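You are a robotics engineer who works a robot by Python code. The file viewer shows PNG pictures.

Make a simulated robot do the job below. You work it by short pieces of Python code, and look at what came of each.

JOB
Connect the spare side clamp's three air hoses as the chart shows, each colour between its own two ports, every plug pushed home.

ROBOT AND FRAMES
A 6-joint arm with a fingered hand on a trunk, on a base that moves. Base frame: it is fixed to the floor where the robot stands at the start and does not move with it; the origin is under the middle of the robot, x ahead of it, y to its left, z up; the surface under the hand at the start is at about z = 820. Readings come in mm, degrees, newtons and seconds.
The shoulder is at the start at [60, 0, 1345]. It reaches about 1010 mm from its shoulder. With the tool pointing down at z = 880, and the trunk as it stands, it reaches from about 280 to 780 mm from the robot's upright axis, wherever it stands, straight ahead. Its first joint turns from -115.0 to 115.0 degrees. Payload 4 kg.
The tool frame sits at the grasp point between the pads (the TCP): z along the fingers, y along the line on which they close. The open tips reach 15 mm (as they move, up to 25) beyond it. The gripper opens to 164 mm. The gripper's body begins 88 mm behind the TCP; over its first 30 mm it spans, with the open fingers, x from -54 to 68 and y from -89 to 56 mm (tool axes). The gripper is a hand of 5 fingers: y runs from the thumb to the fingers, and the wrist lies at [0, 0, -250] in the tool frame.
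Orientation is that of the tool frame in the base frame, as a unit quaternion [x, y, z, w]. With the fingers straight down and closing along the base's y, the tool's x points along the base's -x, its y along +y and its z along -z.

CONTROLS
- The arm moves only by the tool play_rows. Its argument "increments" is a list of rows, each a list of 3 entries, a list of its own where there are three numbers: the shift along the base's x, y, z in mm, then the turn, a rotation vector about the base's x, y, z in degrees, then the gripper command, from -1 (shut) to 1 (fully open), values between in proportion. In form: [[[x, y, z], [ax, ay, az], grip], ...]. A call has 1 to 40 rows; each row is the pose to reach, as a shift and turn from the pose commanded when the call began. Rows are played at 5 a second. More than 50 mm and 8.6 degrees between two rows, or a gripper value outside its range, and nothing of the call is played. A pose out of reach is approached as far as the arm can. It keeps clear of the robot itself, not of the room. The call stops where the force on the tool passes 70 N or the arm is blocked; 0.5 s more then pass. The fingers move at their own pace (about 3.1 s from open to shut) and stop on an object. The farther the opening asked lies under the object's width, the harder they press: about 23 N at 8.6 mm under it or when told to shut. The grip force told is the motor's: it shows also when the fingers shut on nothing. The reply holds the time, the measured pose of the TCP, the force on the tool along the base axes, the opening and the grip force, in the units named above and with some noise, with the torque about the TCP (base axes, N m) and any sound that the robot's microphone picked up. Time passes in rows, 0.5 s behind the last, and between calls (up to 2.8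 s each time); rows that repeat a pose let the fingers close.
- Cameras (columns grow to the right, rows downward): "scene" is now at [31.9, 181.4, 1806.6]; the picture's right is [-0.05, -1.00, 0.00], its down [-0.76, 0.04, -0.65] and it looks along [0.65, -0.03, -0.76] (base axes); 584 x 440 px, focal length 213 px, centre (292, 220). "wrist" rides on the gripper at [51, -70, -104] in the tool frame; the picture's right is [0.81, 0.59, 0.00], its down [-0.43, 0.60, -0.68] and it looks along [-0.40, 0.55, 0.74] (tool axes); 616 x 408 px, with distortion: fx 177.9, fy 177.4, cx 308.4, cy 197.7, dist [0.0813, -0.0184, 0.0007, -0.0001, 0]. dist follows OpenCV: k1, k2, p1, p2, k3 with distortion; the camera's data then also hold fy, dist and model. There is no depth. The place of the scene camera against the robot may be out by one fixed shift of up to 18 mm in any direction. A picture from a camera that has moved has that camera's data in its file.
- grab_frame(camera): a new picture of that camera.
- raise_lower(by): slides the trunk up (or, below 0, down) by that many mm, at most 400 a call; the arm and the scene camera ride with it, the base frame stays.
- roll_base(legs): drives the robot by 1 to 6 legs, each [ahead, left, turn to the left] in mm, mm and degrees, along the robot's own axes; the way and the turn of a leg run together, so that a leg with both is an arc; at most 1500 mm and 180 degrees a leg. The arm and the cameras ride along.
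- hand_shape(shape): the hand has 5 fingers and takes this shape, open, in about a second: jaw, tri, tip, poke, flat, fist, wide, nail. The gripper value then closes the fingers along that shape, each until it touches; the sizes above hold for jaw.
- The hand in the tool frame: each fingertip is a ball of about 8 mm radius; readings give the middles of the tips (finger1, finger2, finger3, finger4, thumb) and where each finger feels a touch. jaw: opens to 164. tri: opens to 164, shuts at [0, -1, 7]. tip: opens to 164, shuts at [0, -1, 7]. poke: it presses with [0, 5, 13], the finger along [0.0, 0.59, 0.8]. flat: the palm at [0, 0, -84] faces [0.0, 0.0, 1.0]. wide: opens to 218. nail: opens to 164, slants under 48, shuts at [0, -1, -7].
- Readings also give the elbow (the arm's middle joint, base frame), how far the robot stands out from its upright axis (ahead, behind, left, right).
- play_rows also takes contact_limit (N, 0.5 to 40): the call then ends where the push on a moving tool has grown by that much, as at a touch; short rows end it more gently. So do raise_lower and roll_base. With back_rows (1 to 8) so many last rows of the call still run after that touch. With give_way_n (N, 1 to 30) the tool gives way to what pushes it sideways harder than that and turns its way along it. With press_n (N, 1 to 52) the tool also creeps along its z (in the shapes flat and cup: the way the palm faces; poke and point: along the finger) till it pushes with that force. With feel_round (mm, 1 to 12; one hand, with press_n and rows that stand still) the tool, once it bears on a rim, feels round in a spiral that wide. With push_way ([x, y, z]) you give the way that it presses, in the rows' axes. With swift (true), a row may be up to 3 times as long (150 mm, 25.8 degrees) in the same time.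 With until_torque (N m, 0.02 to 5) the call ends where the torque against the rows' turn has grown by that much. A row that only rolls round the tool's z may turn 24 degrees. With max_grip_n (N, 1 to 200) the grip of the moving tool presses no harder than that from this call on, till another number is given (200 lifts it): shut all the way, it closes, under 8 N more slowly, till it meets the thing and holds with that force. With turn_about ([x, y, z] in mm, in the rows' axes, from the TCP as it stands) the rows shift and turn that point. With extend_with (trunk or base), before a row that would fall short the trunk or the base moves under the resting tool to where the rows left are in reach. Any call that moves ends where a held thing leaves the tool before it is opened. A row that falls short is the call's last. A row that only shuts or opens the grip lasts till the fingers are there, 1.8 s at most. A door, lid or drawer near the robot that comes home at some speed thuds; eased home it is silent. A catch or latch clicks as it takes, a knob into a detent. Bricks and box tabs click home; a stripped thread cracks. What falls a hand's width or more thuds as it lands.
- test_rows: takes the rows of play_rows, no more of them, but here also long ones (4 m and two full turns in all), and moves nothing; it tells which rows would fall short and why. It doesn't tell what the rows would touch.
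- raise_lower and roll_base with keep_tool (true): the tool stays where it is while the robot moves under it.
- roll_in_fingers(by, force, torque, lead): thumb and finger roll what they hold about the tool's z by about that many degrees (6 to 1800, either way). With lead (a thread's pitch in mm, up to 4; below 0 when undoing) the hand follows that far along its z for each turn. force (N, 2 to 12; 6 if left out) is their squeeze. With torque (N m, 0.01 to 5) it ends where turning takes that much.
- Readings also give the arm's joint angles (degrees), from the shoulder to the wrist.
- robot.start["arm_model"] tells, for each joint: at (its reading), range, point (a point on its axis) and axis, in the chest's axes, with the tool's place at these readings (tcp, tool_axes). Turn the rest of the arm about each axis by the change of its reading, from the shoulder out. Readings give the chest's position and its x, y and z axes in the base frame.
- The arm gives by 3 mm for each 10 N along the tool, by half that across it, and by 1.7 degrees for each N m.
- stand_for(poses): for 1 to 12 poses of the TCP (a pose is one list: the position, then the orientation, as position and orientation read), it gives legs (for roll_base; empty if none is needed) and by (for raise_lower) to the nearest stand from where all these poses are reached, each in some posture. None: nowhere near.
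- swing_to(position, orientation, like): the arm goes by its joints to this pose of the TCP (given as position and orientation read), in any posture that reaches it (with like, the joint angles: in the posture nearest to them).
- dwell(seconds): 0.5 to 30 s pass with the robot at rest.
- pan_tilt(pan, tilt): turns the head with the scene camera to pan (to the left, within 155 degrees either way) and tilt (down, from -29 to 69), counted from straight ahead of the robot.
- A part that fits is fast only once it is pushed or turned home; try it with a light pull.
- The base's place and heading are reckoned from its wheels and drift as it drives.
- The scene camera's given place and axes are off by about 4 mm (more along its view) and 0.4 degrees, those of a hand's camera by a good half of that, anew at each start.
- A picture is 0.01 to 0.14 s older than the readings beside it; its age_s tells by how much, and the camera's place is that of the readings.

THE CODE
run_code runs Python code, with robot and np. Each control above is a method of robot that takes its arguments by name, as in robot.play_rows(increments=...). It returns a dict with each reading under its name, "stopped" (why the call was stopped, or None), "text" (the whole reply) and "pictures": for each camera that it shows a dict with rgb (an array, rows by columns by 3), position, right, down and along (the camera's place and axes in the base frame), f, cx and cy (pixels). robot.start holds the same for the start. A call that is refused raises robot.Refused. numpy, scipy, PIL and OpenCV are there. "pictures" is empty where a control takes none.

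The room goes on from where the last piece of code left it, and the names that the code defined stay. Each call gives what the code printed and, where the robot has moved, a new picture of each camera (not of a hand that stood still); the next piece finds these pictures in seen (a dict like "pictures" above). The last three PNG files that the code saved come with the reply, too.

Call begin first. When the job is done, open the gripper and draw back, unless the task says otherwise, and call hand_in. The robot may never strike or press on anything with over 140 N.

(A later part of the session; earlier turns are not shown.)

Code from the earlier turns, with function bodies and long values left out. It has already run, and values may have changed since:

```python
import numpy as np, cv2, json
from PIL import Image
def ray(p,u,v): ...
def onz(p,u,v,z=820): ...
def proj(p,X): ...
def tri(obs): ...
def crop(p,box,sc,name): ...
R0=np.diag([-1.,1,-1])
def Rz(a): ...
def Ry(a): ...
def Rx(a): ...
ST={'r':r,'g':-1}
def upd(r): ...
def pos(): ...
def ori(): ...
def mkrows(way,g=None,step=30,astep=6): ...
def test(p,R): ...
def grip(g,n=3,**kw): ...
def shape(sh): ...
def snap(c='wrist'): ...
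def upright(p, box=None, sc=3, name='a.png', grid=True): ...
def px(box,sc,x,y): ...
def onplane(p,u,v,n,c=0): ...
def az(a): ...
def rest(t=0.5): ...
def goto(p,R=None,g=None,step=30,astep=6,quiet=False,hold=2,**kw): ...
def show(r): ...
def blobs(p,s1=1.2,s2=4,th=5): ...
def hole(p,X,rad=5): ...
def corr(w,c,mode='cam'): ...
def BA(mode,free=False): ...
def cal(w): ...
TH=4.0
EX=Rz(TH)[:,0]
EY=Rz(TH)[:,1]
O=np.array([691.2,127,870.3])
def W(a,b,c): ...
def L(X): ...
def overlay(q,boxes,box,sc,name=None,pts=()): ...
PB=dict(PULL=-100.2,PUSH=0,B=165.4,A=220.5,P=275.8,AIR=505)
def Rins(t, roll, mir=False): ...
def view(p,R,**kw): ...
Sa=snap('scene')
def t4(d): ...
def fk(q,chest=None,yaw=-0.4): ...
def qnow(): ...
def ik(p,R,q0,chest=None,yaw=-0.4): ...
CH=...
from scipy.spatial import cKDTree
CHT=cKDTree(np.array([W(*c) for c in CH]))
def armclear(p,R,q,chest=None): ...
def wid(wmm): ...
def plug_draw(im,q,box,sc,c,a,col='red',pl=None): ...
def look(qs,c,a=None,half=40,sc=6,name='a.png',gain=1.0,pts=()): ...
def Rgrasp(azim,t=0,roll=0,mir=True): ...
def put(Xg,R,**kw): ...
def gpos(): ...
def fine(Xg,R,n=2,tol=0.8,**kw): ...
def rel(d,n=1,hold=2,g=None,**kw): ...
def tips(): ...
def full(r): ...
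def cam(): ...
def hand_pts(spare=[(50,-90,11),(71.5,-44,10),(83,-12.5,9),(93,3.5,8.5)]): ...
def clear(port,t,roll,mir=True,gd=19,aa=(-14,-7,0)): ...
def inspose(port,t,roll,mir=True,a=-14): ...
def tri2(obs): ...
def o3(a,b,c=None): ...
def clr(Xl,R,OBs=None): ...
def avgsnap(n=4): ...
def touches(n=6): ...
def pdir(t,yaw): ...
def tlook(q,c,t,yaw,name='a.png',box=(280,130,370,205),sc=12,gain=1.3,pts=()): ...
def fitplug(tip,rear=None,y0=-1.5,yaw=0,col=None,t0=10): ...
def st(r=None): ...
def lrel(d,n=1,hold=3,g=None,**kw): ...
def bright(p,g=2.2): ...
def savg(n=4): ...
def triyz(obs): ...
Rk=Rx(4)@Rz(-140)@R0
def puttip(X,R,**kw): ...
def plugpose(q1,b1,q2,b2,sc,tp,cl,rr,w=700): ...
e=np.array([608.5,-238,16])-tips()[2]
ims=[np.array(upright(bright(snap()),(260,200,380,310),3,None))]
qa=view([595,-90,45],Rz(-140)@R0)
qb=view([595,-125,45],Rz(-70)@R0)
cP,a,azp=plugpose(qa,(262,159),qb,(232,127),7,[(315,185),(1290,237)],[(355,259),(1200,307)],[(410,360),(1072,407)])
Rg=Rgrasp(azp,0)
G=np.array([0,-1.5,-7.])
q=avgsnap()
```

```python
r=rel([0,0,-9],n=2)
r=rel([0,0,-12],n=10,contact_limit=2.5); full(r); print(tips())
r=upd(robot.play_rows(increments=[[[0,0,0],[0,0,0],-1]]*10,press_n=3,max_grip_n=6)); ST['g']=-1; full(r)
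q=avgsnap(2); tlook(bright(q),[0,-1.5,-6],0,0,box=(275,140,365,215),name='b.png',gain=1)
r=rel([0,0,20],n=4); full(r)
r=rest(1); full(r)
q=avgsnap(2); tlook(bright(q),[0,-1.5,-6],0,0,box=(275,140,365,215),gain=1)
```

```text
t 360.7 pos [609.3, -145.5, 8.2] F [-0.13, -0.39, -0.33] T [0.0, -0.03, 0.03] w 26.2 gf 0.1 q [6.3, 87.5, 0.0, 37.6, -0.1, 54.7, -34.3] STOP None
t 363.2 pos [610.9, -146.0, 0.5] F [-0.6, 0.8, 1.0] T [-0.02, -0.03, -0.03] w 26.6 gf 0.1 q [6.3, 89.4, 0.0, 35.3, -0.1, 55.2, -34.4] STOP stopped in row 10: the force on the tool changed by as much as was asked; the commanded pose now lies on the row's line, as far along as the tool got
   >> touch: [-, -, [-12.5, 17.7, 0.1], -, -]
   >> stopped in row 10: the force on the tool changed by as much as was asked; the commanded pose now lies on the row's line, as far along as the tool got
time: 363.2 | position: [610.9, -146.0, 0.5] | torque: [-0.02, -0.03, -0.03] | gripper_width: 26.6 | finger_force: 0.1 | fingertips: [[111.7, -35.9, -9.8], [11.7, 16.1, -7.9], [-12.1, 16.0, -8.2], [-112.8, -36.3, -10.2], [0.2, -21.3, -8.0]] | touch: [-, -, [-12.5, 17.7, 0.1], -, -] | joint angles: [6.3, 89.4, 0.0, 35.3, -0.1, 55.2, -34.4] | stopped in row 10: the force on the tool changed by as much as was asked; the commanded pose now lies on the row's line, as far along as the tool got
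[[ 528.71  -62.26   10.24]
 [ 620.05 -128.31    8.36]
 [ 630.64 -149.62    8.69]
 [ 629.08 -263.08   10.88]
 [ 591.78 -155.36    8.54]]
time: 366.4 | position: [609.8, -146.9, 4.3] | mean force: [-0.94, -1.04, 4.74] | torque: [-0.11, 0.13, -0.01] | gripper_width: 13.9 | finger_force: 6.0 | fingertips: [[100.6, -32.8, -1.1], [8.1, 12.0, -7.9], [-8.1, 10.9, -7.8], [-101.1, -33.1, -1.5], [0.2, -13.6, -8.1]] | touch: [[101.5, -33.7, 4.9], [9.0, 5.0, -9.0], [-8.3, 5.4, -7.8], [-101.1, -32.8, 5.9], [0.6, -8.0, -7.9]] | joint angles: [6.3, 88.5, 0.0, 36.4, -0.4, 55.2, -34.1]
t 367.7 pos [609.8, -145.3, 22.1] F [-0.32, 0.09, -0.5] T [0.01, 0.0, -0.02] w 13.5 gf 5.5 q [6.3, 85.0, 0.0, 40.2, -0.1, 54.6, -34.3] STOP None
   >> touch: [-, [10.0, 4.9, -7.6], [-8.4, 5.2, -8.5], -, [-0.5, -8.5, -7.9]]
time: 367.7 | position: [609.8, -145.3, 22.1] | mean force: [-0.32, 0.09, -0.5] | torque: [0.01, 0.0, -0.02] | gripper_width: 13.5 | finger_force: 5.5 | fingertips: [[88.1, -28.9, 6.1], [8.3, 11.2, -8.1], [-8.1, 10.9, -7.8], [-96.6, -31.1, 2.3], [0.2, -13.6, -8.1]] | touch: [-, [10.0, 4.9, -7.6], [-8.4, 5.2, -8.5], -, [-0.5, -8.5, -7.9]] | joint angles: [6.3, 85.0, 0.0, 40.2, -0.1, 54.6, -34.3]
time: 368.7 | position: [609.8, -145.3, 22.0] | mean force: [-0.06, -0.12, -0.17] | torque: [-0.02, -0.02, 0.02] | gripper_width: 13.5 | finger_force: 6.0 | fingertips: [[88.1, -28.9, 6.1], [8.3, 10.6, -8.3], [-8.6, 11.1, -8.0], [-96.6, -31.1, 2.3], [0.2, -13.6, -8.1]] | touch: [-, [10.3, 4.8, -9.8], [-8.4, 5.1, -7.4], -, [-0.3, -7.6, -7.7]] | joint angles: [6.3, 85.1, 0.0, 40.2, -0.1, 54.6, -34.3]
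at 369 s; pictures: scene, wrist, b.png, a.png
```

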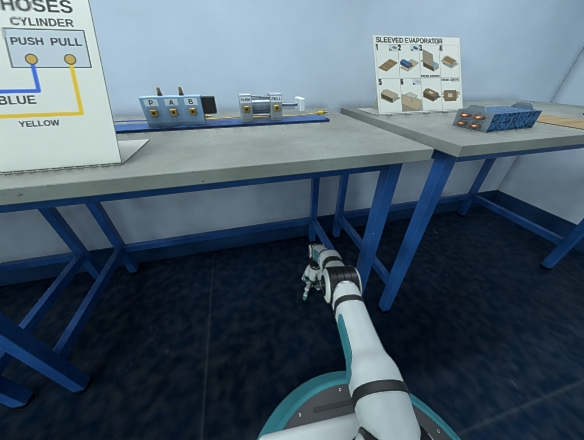

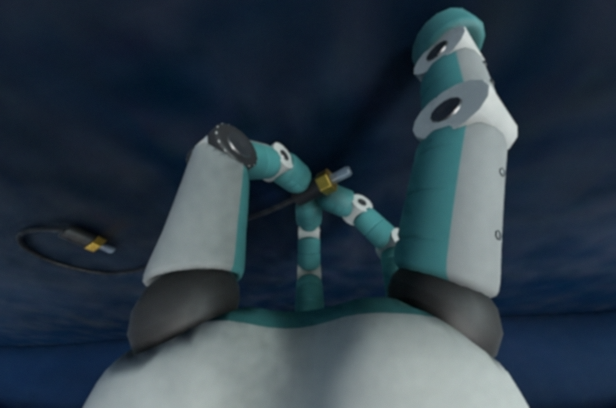

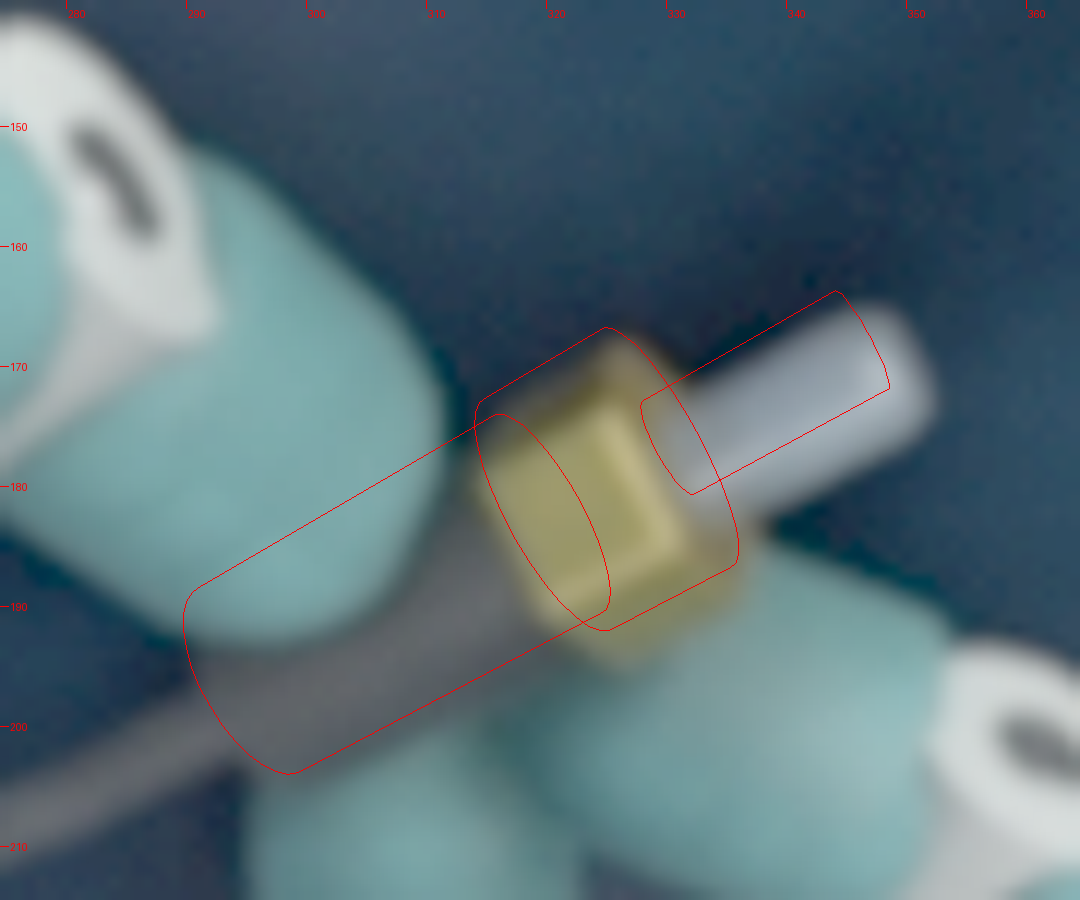

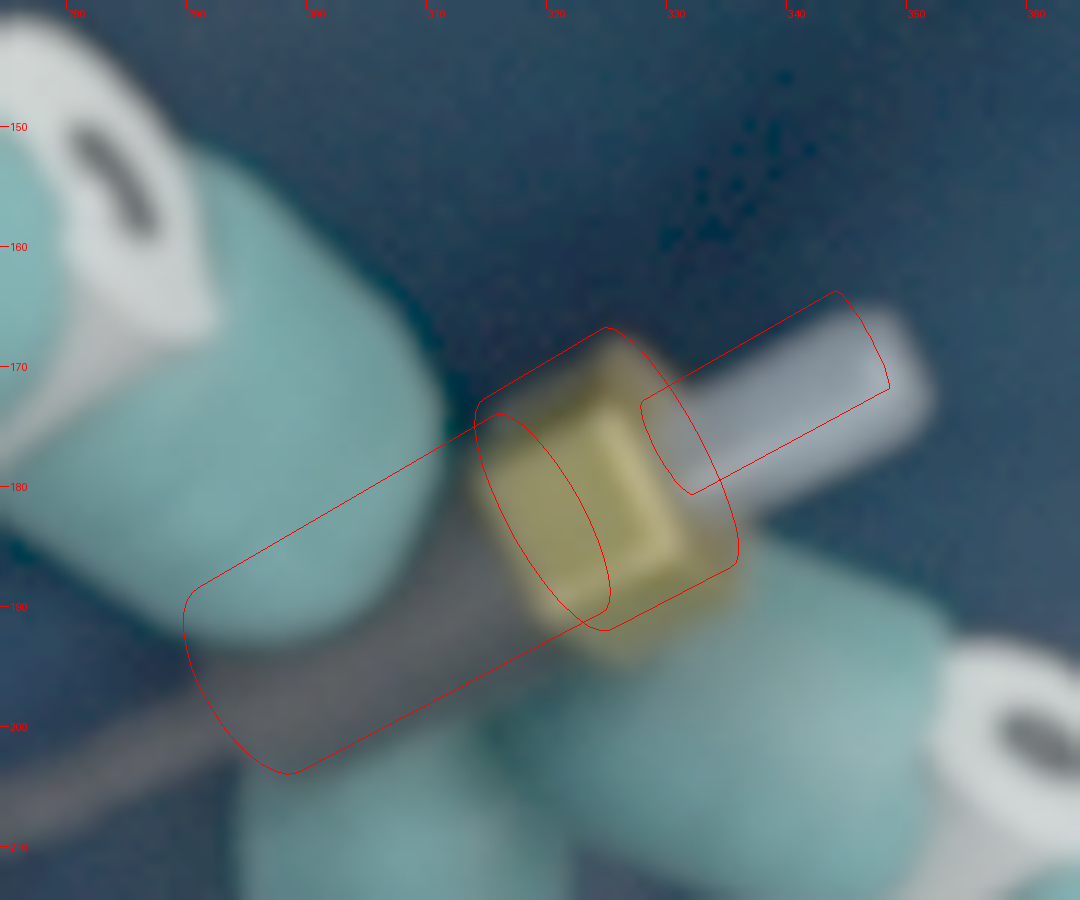

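```python
r=rel([-40,180,15],n=12); full(r)
r=upd(robot.roll_base(legs=[[-500,100,0]])); full(r); print(r['robot x, y, heading'])
for f in (12,23):
    r=grip(-1,5,max_grip_n=f); full(r)
    for i in range(2): r=rest(3); full(r)
q=avgsnap(2); tlook(bright(q),[1,-1.5,-8],0,0,box=(275,140,365,215),gain=1)
upright(bright(q),None,2,'b.png')
```

```text
t 371.6 pos [569.6, 32.7, 38.5] F [0.28, 0.68, -0.17] T [0.0, 0.0, -0.02] w 13.5 gf 5.9 q [-8.7, 74.0, 0.0, 60.4, -0.2, 45.6, -19.3] STOP None
   >> touch: [-, [10.1, 4.1, -9.1], [-8.4, 4.7, -8.5], -, [0.0, -8.3, -8.0]]
time: 371.6 | position: [569.6, 32.7, 38.5] | mean force: [0.28, 0.68, -0.17] | torque: [0.0, 0.0, -0.02] | gripper_width: 13.5 | finger_force: 5.9 | fingertips: [[88.1, -28.9, 6.1], [8.3, 10.6, -8.3], [-7.0, 11.3, -8.2], [-96.6, -31.1, 2.3], [0.2, -13.6, -8.1]] | touch: [-, [10.1, 4.1, -9.1], [-8.4, 4.7, -8.5], -, [0.0, -8.3, -8.0]] | joint angles: [-8.7, 74.0, 0.0, 60.4, -0.2, 45.6, -19.3]
time: 374.6 | position: [74.1, 136.7, 37.7] | torque: [0.01, 0.01, 0.01] | gripper_width: 13.5 | finger_force: 6.2 | fingertips: [[88.1, -28.9, 6.1], [8.3, 10.6, -8.3], [-7.0, 11.3, -8.2], [-96.6, -31.1, 2.3], [0.2, -13.6, -8.1]] | touch: [-, [9.8, 5.2, -8.4], [-8.4, 4.8, -8.2], -, [-0.2, -8.1, -8.4]] | joint angles: [-8.7, 74.1, 0.0, 60.3, -0.1, 45.6, -19.4]
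[-648.7, 58.8, -2.2]
time: 375.7 | position: [74.1, 136.7, 38.2] | mean force: [0.14, -0.13, -0.06] | torque: [0.0, -0.01, 0.02] | gripper_width: 13.3 | finger_force: 12.0 | fingertips: [[89.1, -29.4, 5.4], [7.4, 10.8, -8.5], [-7.0, 11.3, -8.2], [-94.8, -31.1, 2.8], [0.2, -13.6, -8.1]] | touch: [-, [8.8, 4.2, -8.9], [-8.2, 4.2, -8.6], -, [-0.2, -9.5, -8.6]] | joint angles: [-8.7, 74.0, 0.0, 60.3, -0.1, 45.6, -19.4]
time: 378.7 | position: [74.1, 136.7, 38.2] | mean force: [0.16, -0.1, -0.18] | torque: [-0.01, -0.02, 0.0] | gripper_width: 13.2 | finger_force: 12.0 | fingertips: [[88.9, -29.2, 4.8], [7.2, 10.9, -7.1], [-7.0, 11.3, -8.2], [-94.8, -31.1, 2.8], [0.2, -13.6, -8.1]] | touch: [-, [8.3, 4.4, -8.9], [-8.3, 4.3, -8.2], -, [0.3, -8.3, -8.1]] | joint angles: [-8.7, 74.0, 0.0, 60.3, -0.1, 45.6, -19.4]
time: 381.7 | position: [74.1, 136.7, 38.2] | mean force: [-0.04, -0.02, -0.14] | torque: [0.0, 0.02, -0.04] | gripper_width: 12.8 | finger_force: 12.4 | fingertips: [[88.9, -29.2, 4.8], [7.2, 10.9, -7.1], [-7.0, 11.3, -8.2], [-94.8, -31.1, 2.8], [0.1, -13.1, -8.1]] | touch: [-, [9.0, 5.9, -7.8], [-8.4, 5.1, -9.0], -, [0.5, -7.2, -8.6]] | joint angles: [-8.7, 74.0, 0.0, 60.3, -0.1, 45.6, -19.4]
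time: 382.8 | position: [74.1, 136.7, 38.2] | mean force: [0.12, -0.02, -0.26] | torque: [-0.01, 0.02, -0.01] | gripper_width: 12.7 | finger_force: 23.2 | fingertips: [[90.3, -30.1, 4.8], [6.6, 10.4, -8.8], [-8.0, 9.5, -9.0], [-94.8, -31.1, 2.8], [-0.1, -13.3, -8.4]] | touch: [-, [7.5, 4.4, -8.9], [-7.3, 4.7, -8.5], -, [-0.6, -8.1, -8.5]] | joint angles: [-8.7, 74.0, 0.0, 60.3, -0.1, 45.6, -19.4]
time: 385.8 | position: [74.1, 136.7, 38.2] | mean force: [0.06, -0.18, -0.32] | torque: [-0.02, 0.01, 0.01] | gripper_width: 12.6 | finger_force: 22.9 | fingertips: [[89.0, -28.9, 4.6], [7.5, 10.4, -7.6], [-7.0, 9.8, -8.7], [-94.8, -31.1, 2.8], [-0.1, -13.3, -8.4]] | touch: [-, [8.2, 4.5, -8.8], [-7.3, 4.7, -9.5], -, [0.3, -7.8, -9.2]] | joint angles: [-8.7, 74.0, 0.0, 60.3, -0.1, 45.6, -19.4]
time: 388.8 | position: [74.1, 136.7, 38.2] | mean force: [-0.12, 0.02, -0.21] | torque: [0.01, 0.0, 0.06] | gripper_width: 12.6 | finger_force: 22.4 | fingertips: [[89.0, -28.9, 4.6], [7.5, 10.4, -7.6], [-7.0, 9.8, -8.7], [-94.8, -31.1, 2.8], [-0.1, -13.3, -8.4]] | touch: [-, [7.8, 5.4, -9.1], [-7.5, 5.3, -8.3], -, [0.4, -8.6, -9.0]] | joint angles: [-8.7, 74.0, 0.0, 60.3, -0.1, 45.6, -19.4]
at 389 s; pictures: scene, wrist, a.png, b.png
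```

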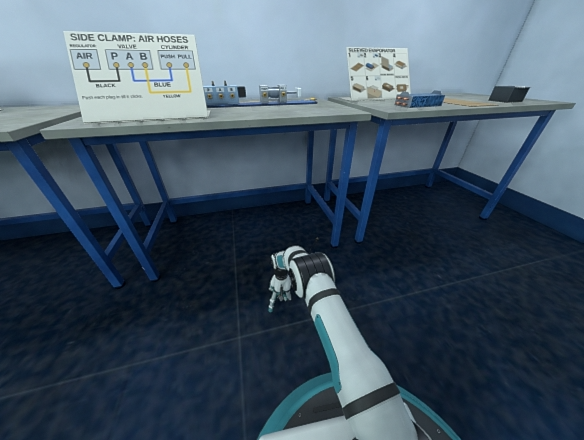

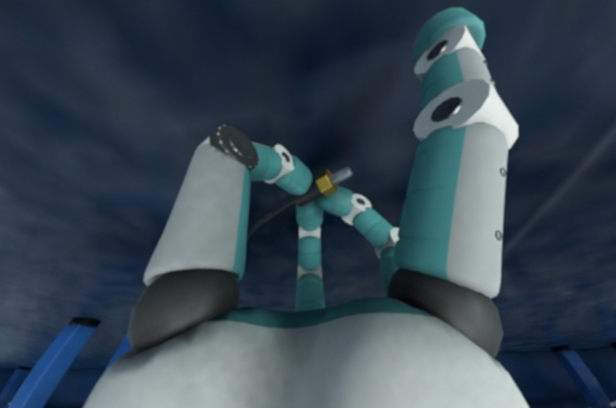

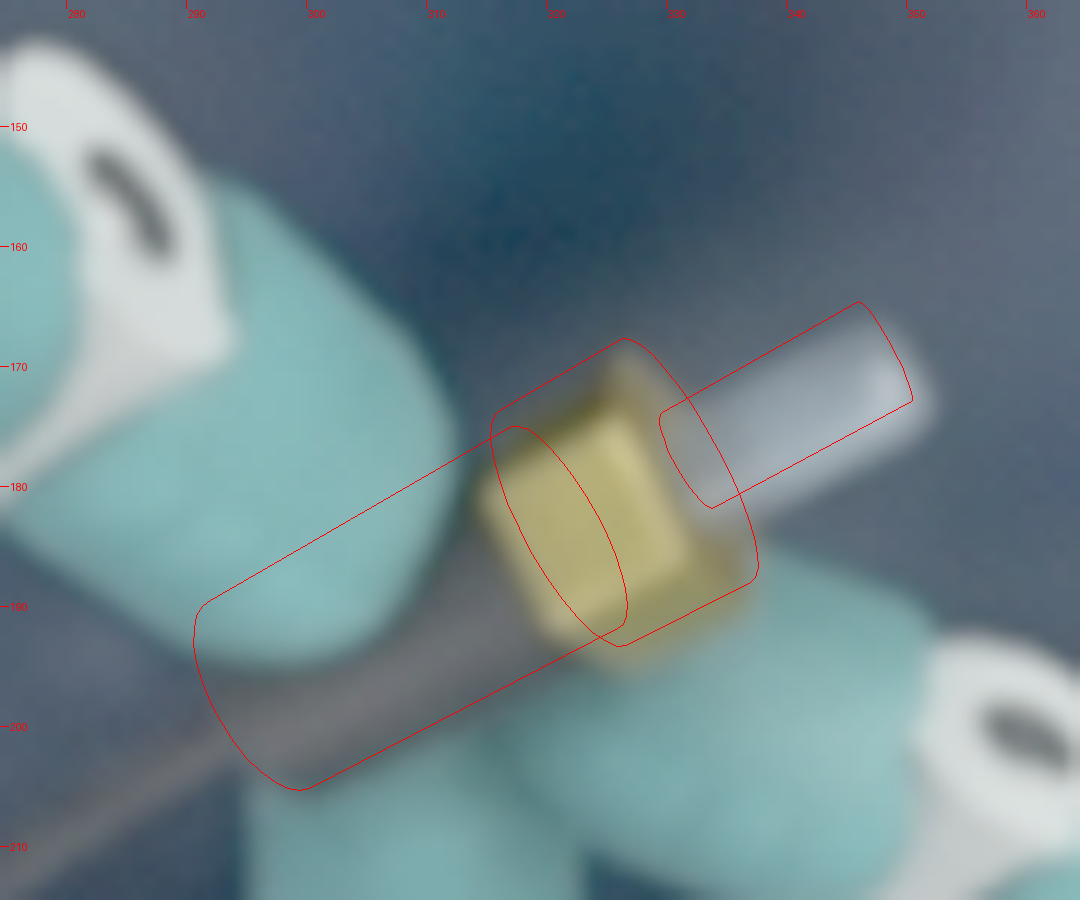

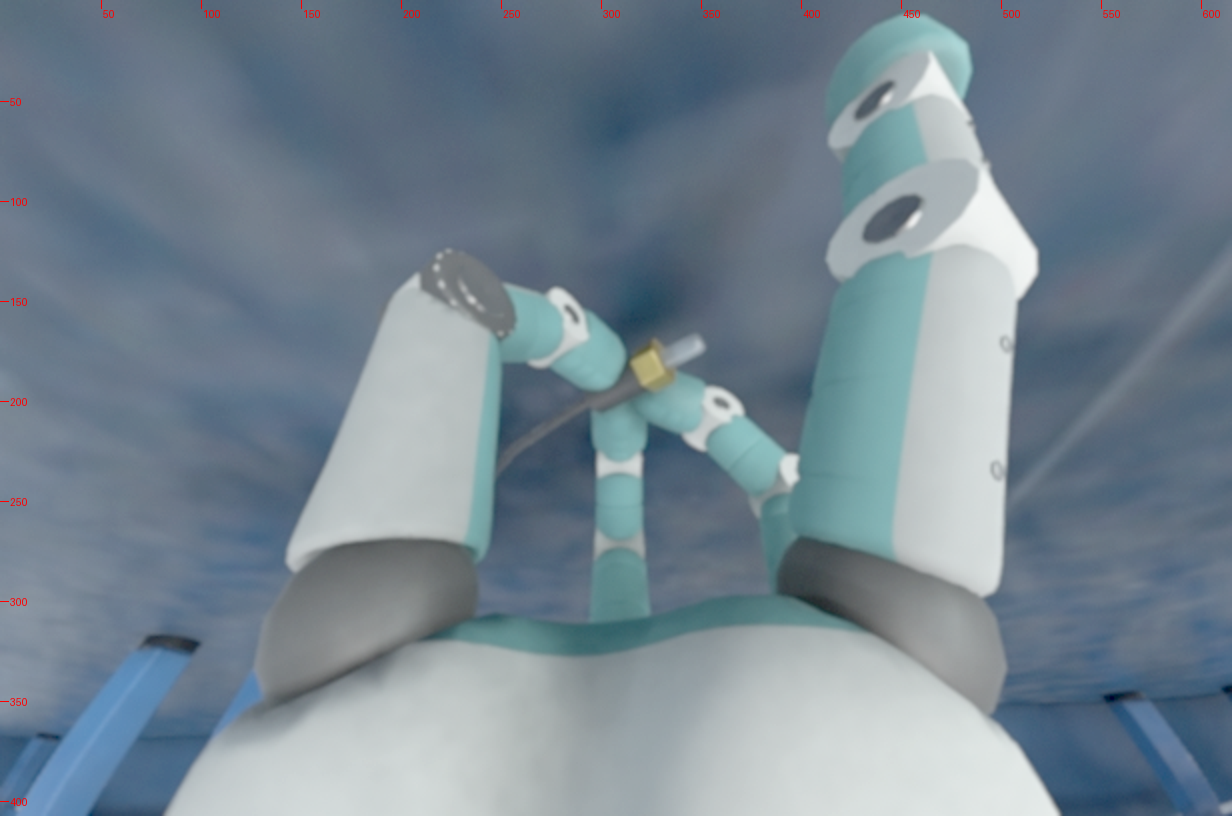

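```python
r=upd(robot.raise_lower(by=300)); full(r)
goto([-20,60,420],Rgrasp(90,0),step=15)
r=upd(robot.raise_lower(by=350)); full(r)
r=upd(robot.raise_lower(by=320)); full(r); print(r['chest position'],r['trunk travel left (down, up)'])
test([-20,-40,1420],Rgrasp(80,0))
upd(robot.pan_tilt(pan=-10,tilt=55))
```

```text
time: 392.9 | position: [74.2, 137.0, 337.3] | torque: [0.03, -0.03, -0.03] | gripper_width: 12.0 | finger_force: 23.2 | fingertips: [[89.0, -28.9, 4.6], [7.5, 10.4, -7.6], [-8.1, 9.8, -8.0], [-94.8, -31.1, 2.8], [-0.1, -13.3, -8.4]] | touch: [-, [8.5, 4.9, -8.0], [-7.1, 5.2, -8.5], -, [0.3, -7.7, -9.3]] | joint angles: [-8.7, 73.9, 0.0, 60.5, -0.1, 45.6, -19.4]
t 395.5 pos [-22.3, 61.4, 421.2] F [-0.46, -0.37, 0.0] T [0.02, -0.01, 0.03] w 11.9 gf 23.1 q [-2.1, 50.7, 0.0, 93.3, 0.1, 36.2, -0.1] STOP None
   >> touch: [-, [8.2, 5.3, -8.7], [-7.7, 5.2, -7.5], -, [-0.3, -9.3, -8.0]]
time: 400.2 | position: [-21.0, 60.7, 769.8] | torque: [-0.02, 0.02, 0.01] | gripper_width: 11.9 | finger_force: 22.8 | fingertips: [[89.0, -28.9, 4.6], [8.4, 9.8, -9.2], [-8.1, 10.6, -8.6], [-94.8, -31.1, 2.8], [0.9, -13.3, -8.0]] | touch: [-, [8.3, 4.9, -9.2], [-8.6, 5.2, -8.3], -, [0.4, -7.9, -8.6]] | joint angles: [-2.0, 50.8, 0.0, 93.2, 0.1, 36.2, -0.2]
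time: 404.5 | position: [-21.1, 62.0, 1090.8] | torque: [0.0, -0.01, 0.0] | gripper_width: 11.8 | finger_force: 22.9 | fingertips: [[89.0, -28.9, 4.6], [7.7, 9.6, -8.2], [-8.2, 9.8, -7.7], [-95.9, -31.9, 2.8], [0.9, -13.3, -8.0]] | touch: [-, [7.8, 5.2, -8.1], [-7.3, 5.0, -8.5], -, [0.1, -8.4, -8.5]] | joint angles: [-2.1, 50.8, 0.0, 93.3, 0.1, 36.1, -0.1]
[-644.7, 62.6, 1453.1] [-983.0, 7.0]
every row is in reach
fingertips at the last pose, as now bent (base frame): [[-33.0, 52.0, 1415.0], [-9.0, -35.0, 1428.0], [-12.0, -51.0, 1428.0], [-69.0, -130.0, 1417.0], [-33.0, -39.0, 1428.0]]
at 406 s; pictures: scene, wrist
```

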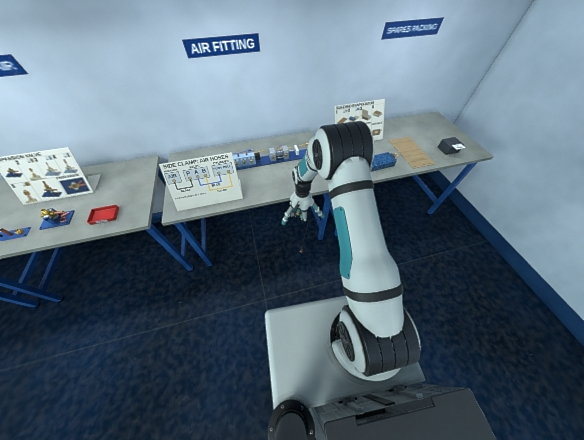

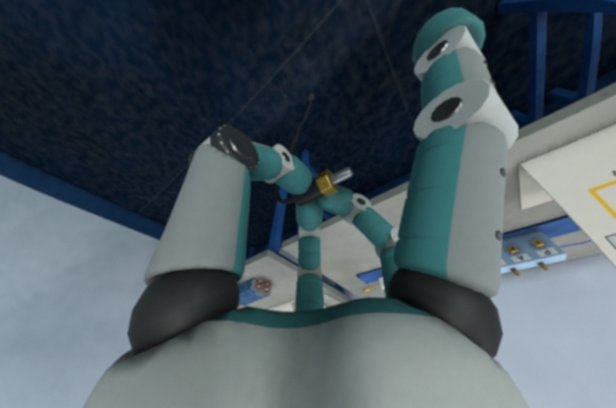

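```python
goto([-30,-40,1400],Rgrasp(80,0),step=15)
rest(2)
q=avgsnap(2); Se=savg(2)
upright(bright(q,1.6),(220,0,420,260),4,'a.png'); upright(bright(Se,1.6),(230,80,400,300),4,'b.png')
test([-200,-340,1400],Rgrasp(80,0))
```

```text
t 414.5 pos [-30.5, -40.8, 1402.7] F [0.06, -0.13, -0.41] T [0.03, -0.06, 0.02] w 11.8 gf 22.8 q [8.5, 22.6, 0.0, 88.7, 0.4, 68.2, -0.7] STOP None
   >> touch: [-, [8.2, 6.0, -8.1], [-6.8, 4.6, -8.2], -, [0.2, -8.3, -8.5]]
every row is in reach
fingertips at the last pose, as now bent (base frame): [[-212.0, -247.0, 1393.0], [-187.0, -334.0, 1406.0], [-191.0, -350.0, 1407.0], [-248.0, -430.0, 1397.0], [-212.0, -338.0, 1407.0]]
at 418 s; pictures: scene, wrist, a.png, b.png
```

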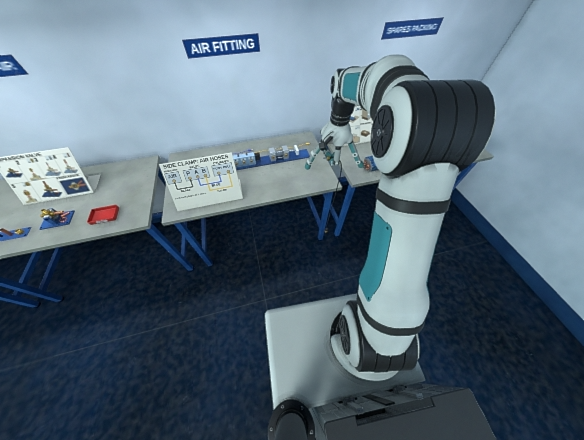

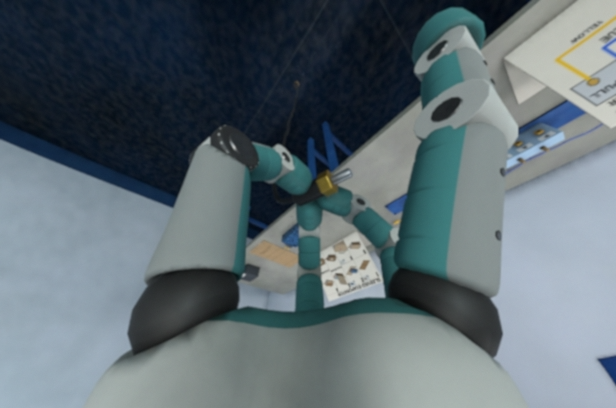

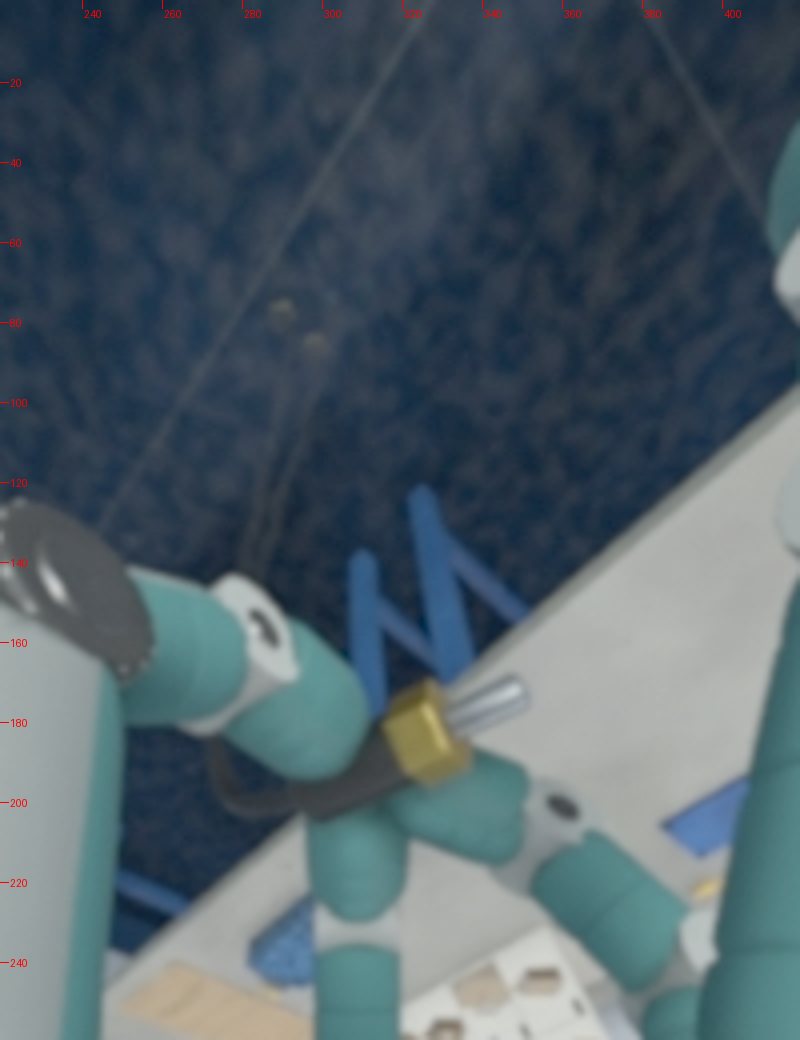

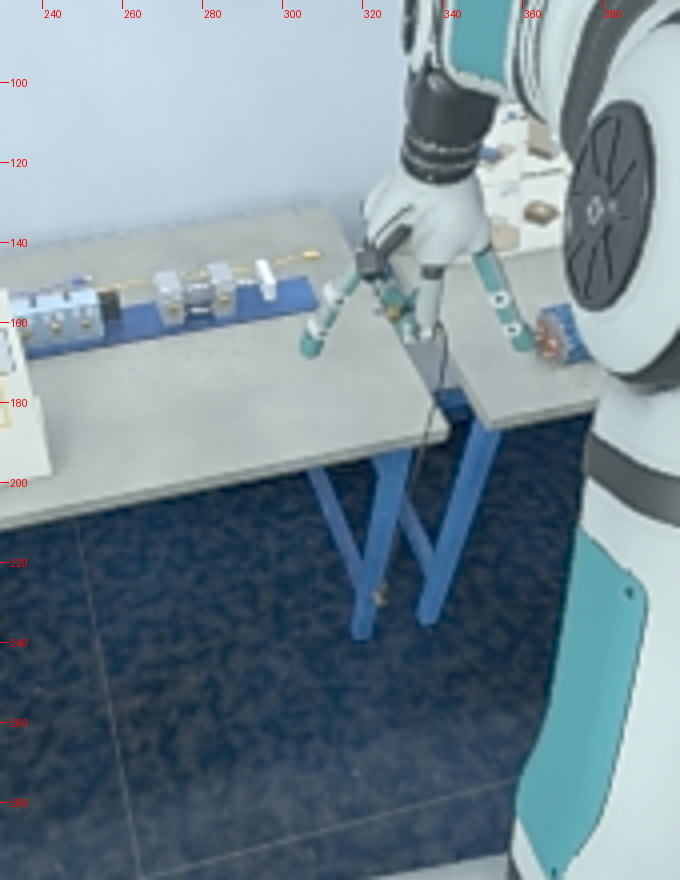

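```python
goto([-215,-340,1405],Rgrasp(76,0),step=12)
r=upd(robot.roll_base(legs=[[300,215,0],[0,0,2.2]])); print(r['robot x, y, heading'],r['position'])
rest(3)
x,y,h=ST['r']['robot x, y, heading']; d=Rz(-h)@np.array([80-x,262-y,0])
r=upd(robot.roll_base(legs=[[float(d[0]),float(d[1]),0]])); full(r); print(r['robot x, y, heading'])
upd(robot.pan_tilt(pan=0,tilt=60)); rest(6)
Se=savg(2); upright(Se,(160,130,520,330),4,'b.png')
```

```text
t 428.9 pos [-215.1, -340.9, 1404.3] F [0.11, -0.09, -0.47] T [0.01, -0.02, 0.04] w 11.9 gf 23.5 q [44.9, 20.0, 0.0, 92.3, -0.5, 67.7, -32.4] STOP None
   >> touch: [-, [8.1, 5.1, -8.5], [-6.9, 5.0, -8.1], -, [0.6, -7.9, -8.6]]
[-342.7, 256.1, -0.4] [103.9, -126.4, 1403.8]
time: 439.5 | position: [509.8, -129.2, 1404.1] | torque: [0.05, -0.01, 0.0] | gripper_width: 11.9 | finger_force: 23.1 | fingertips: [[89.0, -28.9, 4.6], [7.6, 9.5, -8.0], [-8.2, 9.8, -7.7], [-97.6, -32.2, 1.7], [0.9, -13.3, -8.0]] | touch: [-, [8.4, 3.9, -8.8], [-7.4, 4.6, -7.9], -, [0.2, -7.0, -8.7]] | joint angles: [45.0, 20.0, 0.0, 92.2, -0.4, 67.8, -32.5]
[73.3, 268.7, -1.0]
at 447 s; pictures: scene, wrist, b.png
```

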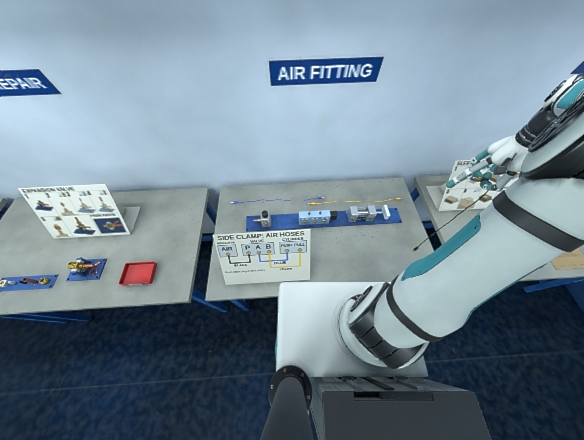

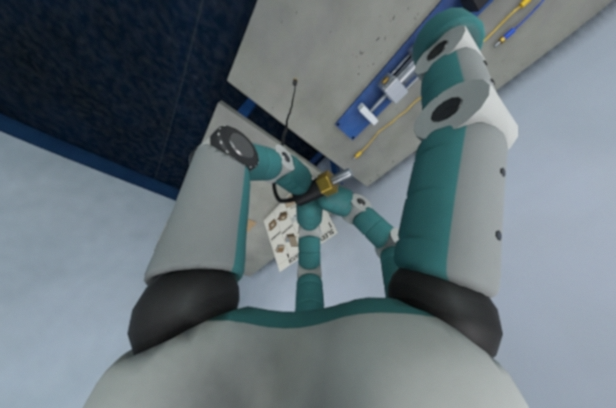

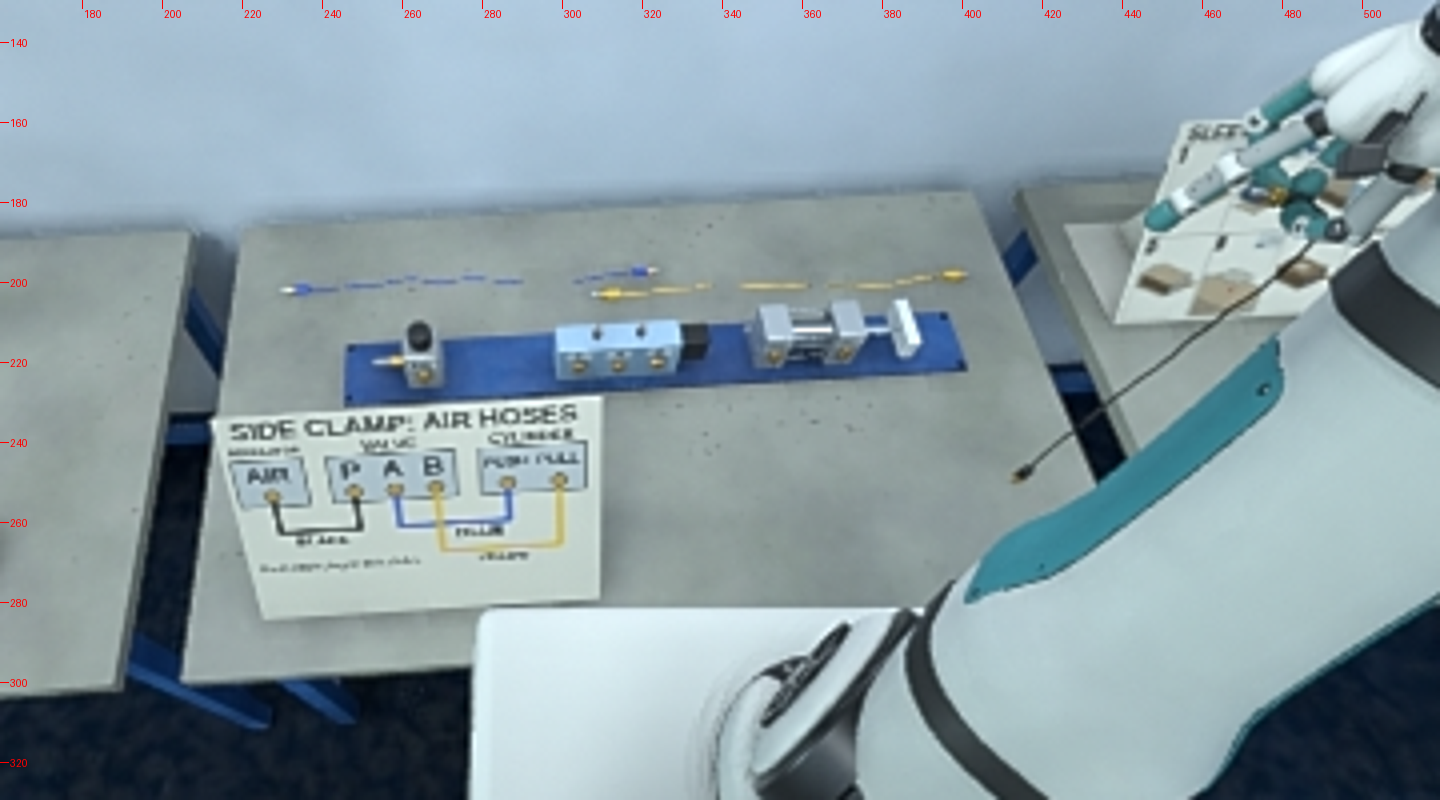

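```python
b_=(160,130)
for n,xy in dict(AIR=(424,376),P=(578,367),A=(618,364),B=(658,361),PUSH=(774,356),PULL=(845,353)).items(): print(n,L(onz(Se,*px(b_,4,*xy),870.3)),PB[n])
for n,xy in dict(P=(628,642),A=(678,639),B=(726,636)).items(): print('old',n,L(onz(Sa,*px((150,60),4,*xy),870.3)))
q=cam(); print(tri([(Se,*px(b_,4,1020,475)),(q,295,82)]))
```

```text
AIR [  5.72 461.11   0.  ] 490.5
P [  0.89 247.87   0.  ] 275.8
A [  0.67 191.92   0.  ] 220.5
B [  0.46 135.75   0.  ] 165.4
PUSH [ -6.07 -27.04   0.  ] 0
PULL [ -10.18 -127.19    0.  ] -100.2
old P [ -4.36 283.14   0.  ]
old A [ -4.55 227.11   0.  ]
old B [ -4.57 173.02   0.  ]
(array([ 496.56, -179.49,  886.57]), [array([0., 0.]), array([ 0., -0.])])
at 448 s; pictures: none, as the robot has not moved
```

```python
def setframe(o,th):
    global O,TH,EX,EY,CHT
    O=np.array(o,float);TH=th;EX=Rz(TH)[:,0];EY=Rz(TH)[:,1]; CHT=cKDTree(np.array([W(*c) for c in CH]))
setframe(W(-3,-35,0),2.8)
print(L([496.6,-179.5,886]),L(pos()))
K2=np.array([-245,-275,-50.]); K1=np.array([-85,190,-50.]); dh=(K1-K2)/np.linalg.norm(K1-K2); azh=np.degrees(np.arctan2(dh[1],dh[0]))+TH
Rl=Rgrasp(azh,0); print(azh)
put(W(*(K2+dh*45+[0,0,570])),Rl,step=8,quiet=True); rest(3)
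way=[]
for ang in np.linspace(5,62,9):
    way.append((W(*(K2+dh*515*np.sin(np.radians(ang))+[0,0,515*np.cos(np.radians(ang))+8]))-Rl@G,Rl))
rows=mkrows(way,None,20); print(len(rows))
r=upd(robot.play_rows(increments=rows[:40])); st(r); rest(1)
Se=savg(2); upright(Se,(260,150,520,310),5,'b.png')
```

```text
[-207.07 -261.57   15.7 ] [-191.53 -211.97  533.8 ]
73.81237591212984
35
G local [-94.27 154.92 200.79] F [-0.19  0.11 -0.2 ] T [-0.02, 0.0, 0.02] w 12.0 gf 23.0 f1 [89.0, -28.9, 4.6] touch [None, [8.1, 4.8, -8.8], [-7.2, 5.5, -8.2], None, [-0.1, -7.6, -8.4]] STOP None
at 462 s; pictures: scene, wrist, b.png
```

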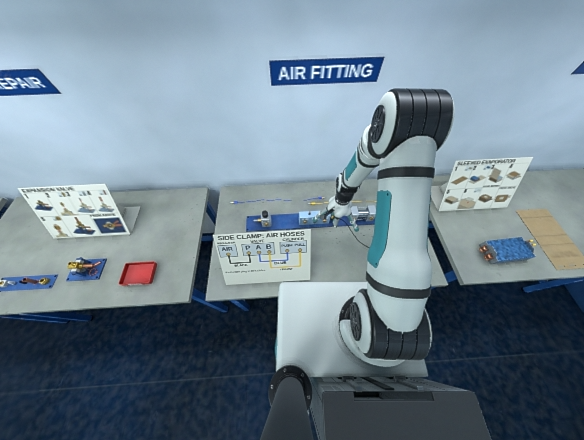

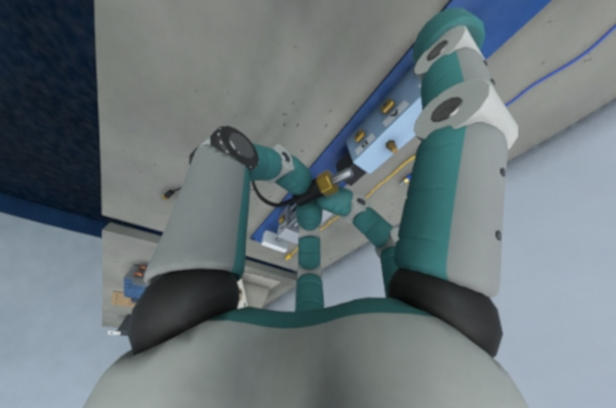

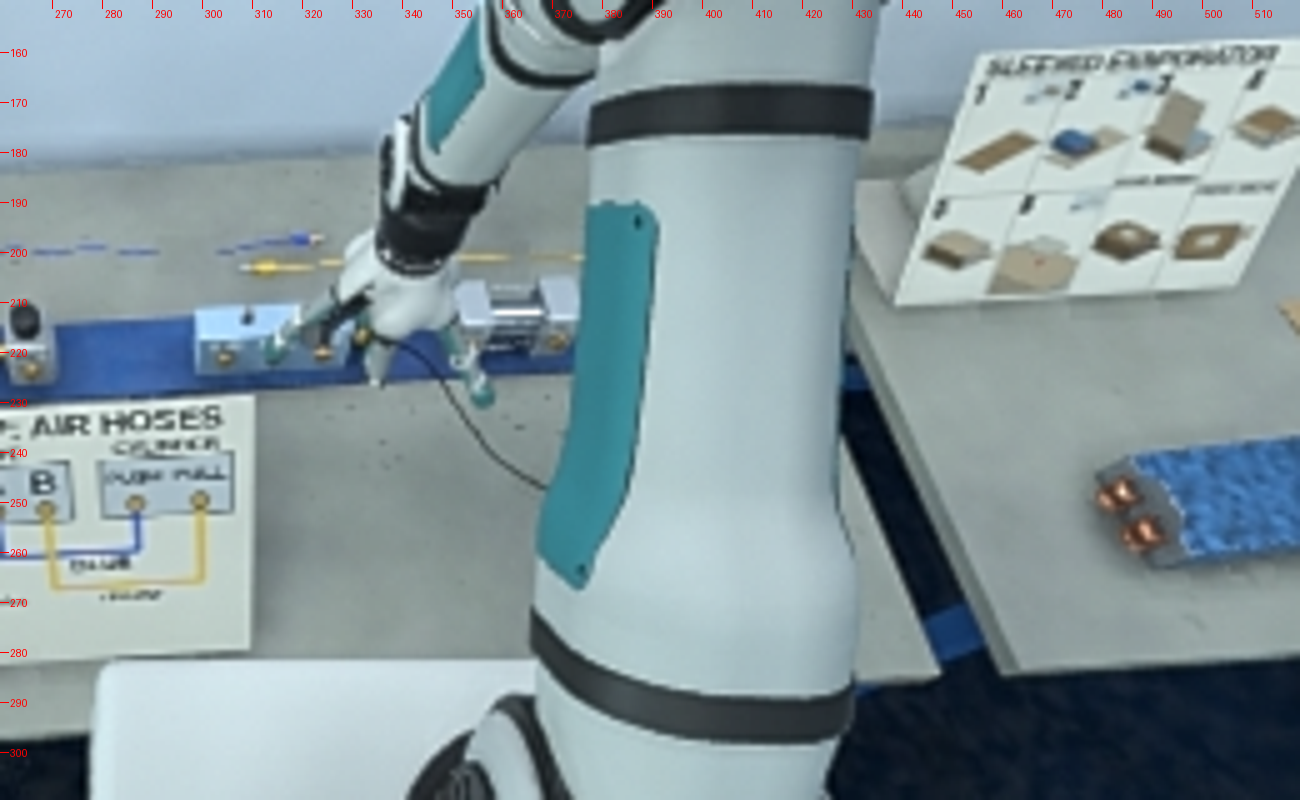

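```python
q=cam(); print('K2',L(onz(q,168,194,827)))
r=upd(robot.raise_lower(by=-210,keep_tool=True)); print(r['chest position'],r['position'])
put(W(-95,175,60),Rl,step=12,quiet=True)
put(W(-95,180,-20),Rl,step=10,quiet=True); rest(.6); st()
q=cam(); upright(q,None,2,'a.png')
```

```text
K2 [-247.95 -222.71  -43.3 ]
[72.8, 269.1, 1243.9] [590.4, 241.5, 1065.0]
G local [-96.56 180.88 -20.3 ] F [ 0.14 -0.01  0.12] T [-0.01, -0.01, -0.02] w 11.9 gf 23.4 f1 [89.0, -28.9, 4.6] touch [None, [7.5, 6.4, -9.1], [-6.7, 5.3, -7.8], None, [0.0, -8.0, -9.1]] STOP None
at 473 s; pictures: scene, wrist, a.png
```

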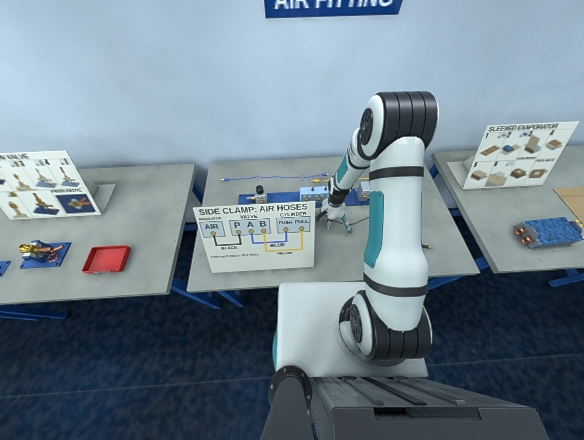

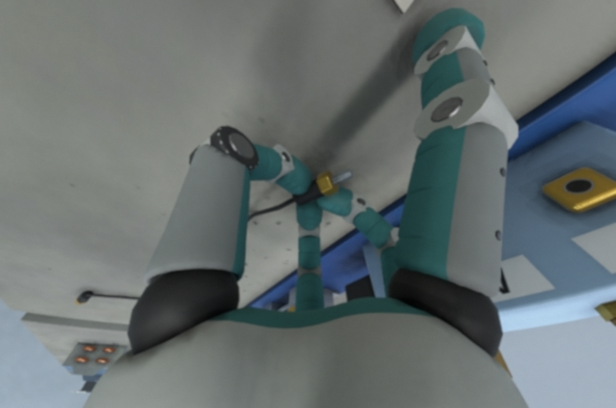

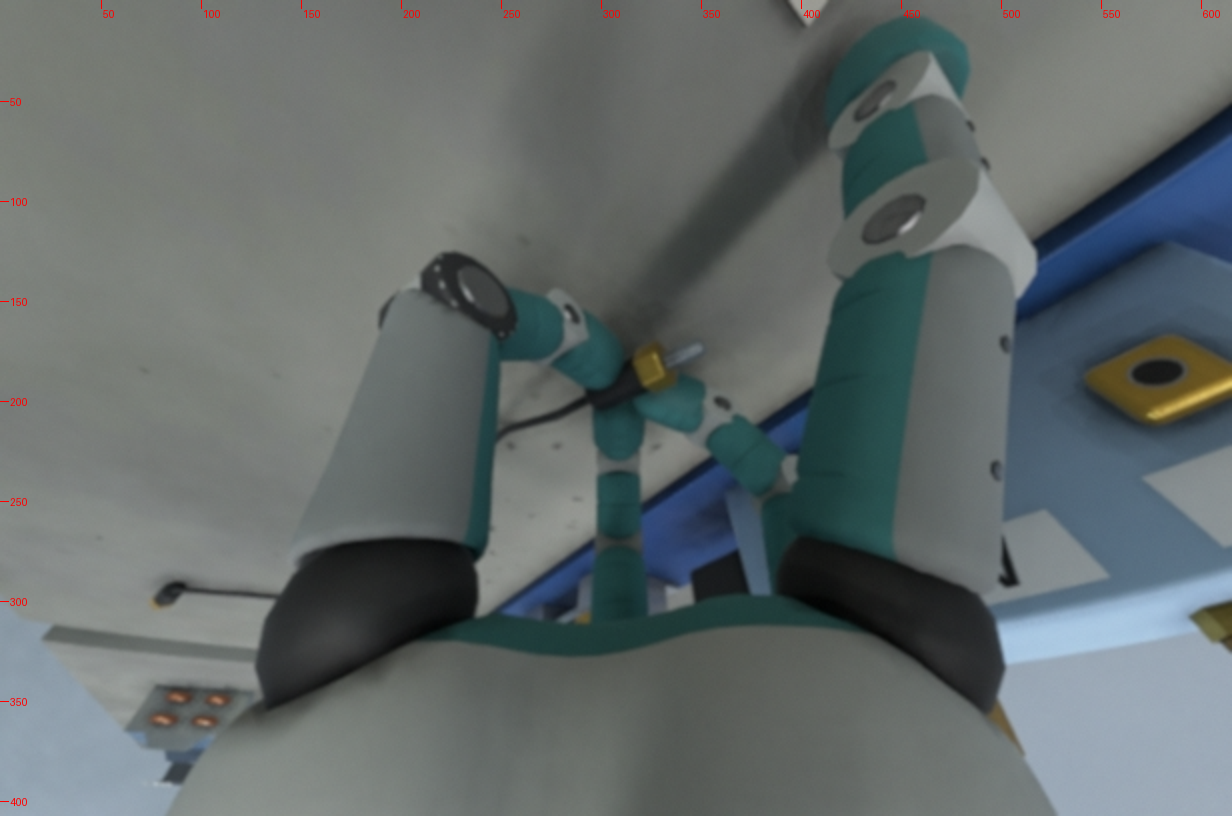

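```python
grip(-1,3,max_grip_n=4)
r=lrel([0,0,-20],n=10,contact_limit=4)
r=upd(robot.play_rows(increments=[[[0,0,0],[0,0,0],wid(12)]]*4+[[[0,0,-2],[0,0,0],wid(28)]]*5)); ST['g']=wid(28); st(r)
r=lrel([0,0,60],n=4)
put(W(-90,120,90),Rz(-54)@R0,g=1,quiet=True)
shape('wide')
V=[]
def viewV(p,R):
    r=goto(p,R,quiet=True,hold=3); r=rest(1.0)
    w=snap(); w['tcp']=pos(); w['R']=ori(); V.append(w); print(len(V)-1,pos()-p,r['joint angles'],r['stopped']); return w
viewV(W(-45,150,70),Ry(-20)@Rz(-40)@R0)
viewV(W(-45,50,60),Ry(-25)@Rz(-54)@R0)
viewV(W(-45,-60,55),Ry(-28)@Rz(-54)@R0)
viewV(W(-50,-40,85),Rz(0)@R0)
viewV(W(-45,170,90),Rz(-54)@R0)
viewV(W(-45,150,90),Rz(-10)@R0)
Image.fromarray(np.vstack([np.hstack([V[3*i+j]['rgb'][:300,100:520] for j in range(3)]) for i in range(2)])).save('a.png')
```

```text
G local [-96.06 180.86 -36.3 ] F [0.68 1.57 1.8 ] T [0.05, 0.06, -0.01] w 12.5 gf 4.3 f1 [97.8, -31.9, -0.3] touch [[98.4, -32.0, 7.3], [9.6, 6.0, -7.9], [-7.5, 5.8, -7.1], [-99.3, -32.8, 7.6], [0.2, -7.9, -8.2]] STOP stopped in row 10: the force on the tool changed by as much as was asked; the commanded pose now lies on the row's line, as far along as the tool got
G local [-96.07 181.06 -38.9 ] F [0.05 0.12 0.12] T [0.01, 0.0, 0.0] w 27.9 gf 0.0 f1 [111.8, -36.4, -10.0] touch None STOP None
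G local [-94.04 179.37  23.3 ] F [-0.15  0.26 -0.11] T [-0.03, -0.01, -0.02] w 27.9 gf 0.1 f1 [111.1, -35.5, -9.5] touch None STOP None
0 [ 0.62  0.   -0.7 ] [2.5, 31.2, 0.0, 123.7, 16.1, 5.3, -69.5] None
1 [0.44 1.68 0.  ] [15.9, 34.0, 0.0, 123.0, 101.3, 7.2, -153.0] None
2 [1.97 0.05 0.1 ] [29.3, 38.9, 0.0, 115.1, 84.5, 13.7, -147.7] None
3 [-1.96 -0.88 -2.1 ] [21.9, 40.6, 0.0, 98.7, 0.0, 40.8, -113.1] None
4 [1.6  0.63 1.9 ] [-0.4, 34.5, 0.0, 108.5, 0.2, 37.3, -36.9] None
5 [-2.38  0.5   0.4 ] [1.9, 34.4, 0.0, 109.0, -0.2, 36.5, -82.8] None
at 503 s; pictures: scene, wrist, a.png
```

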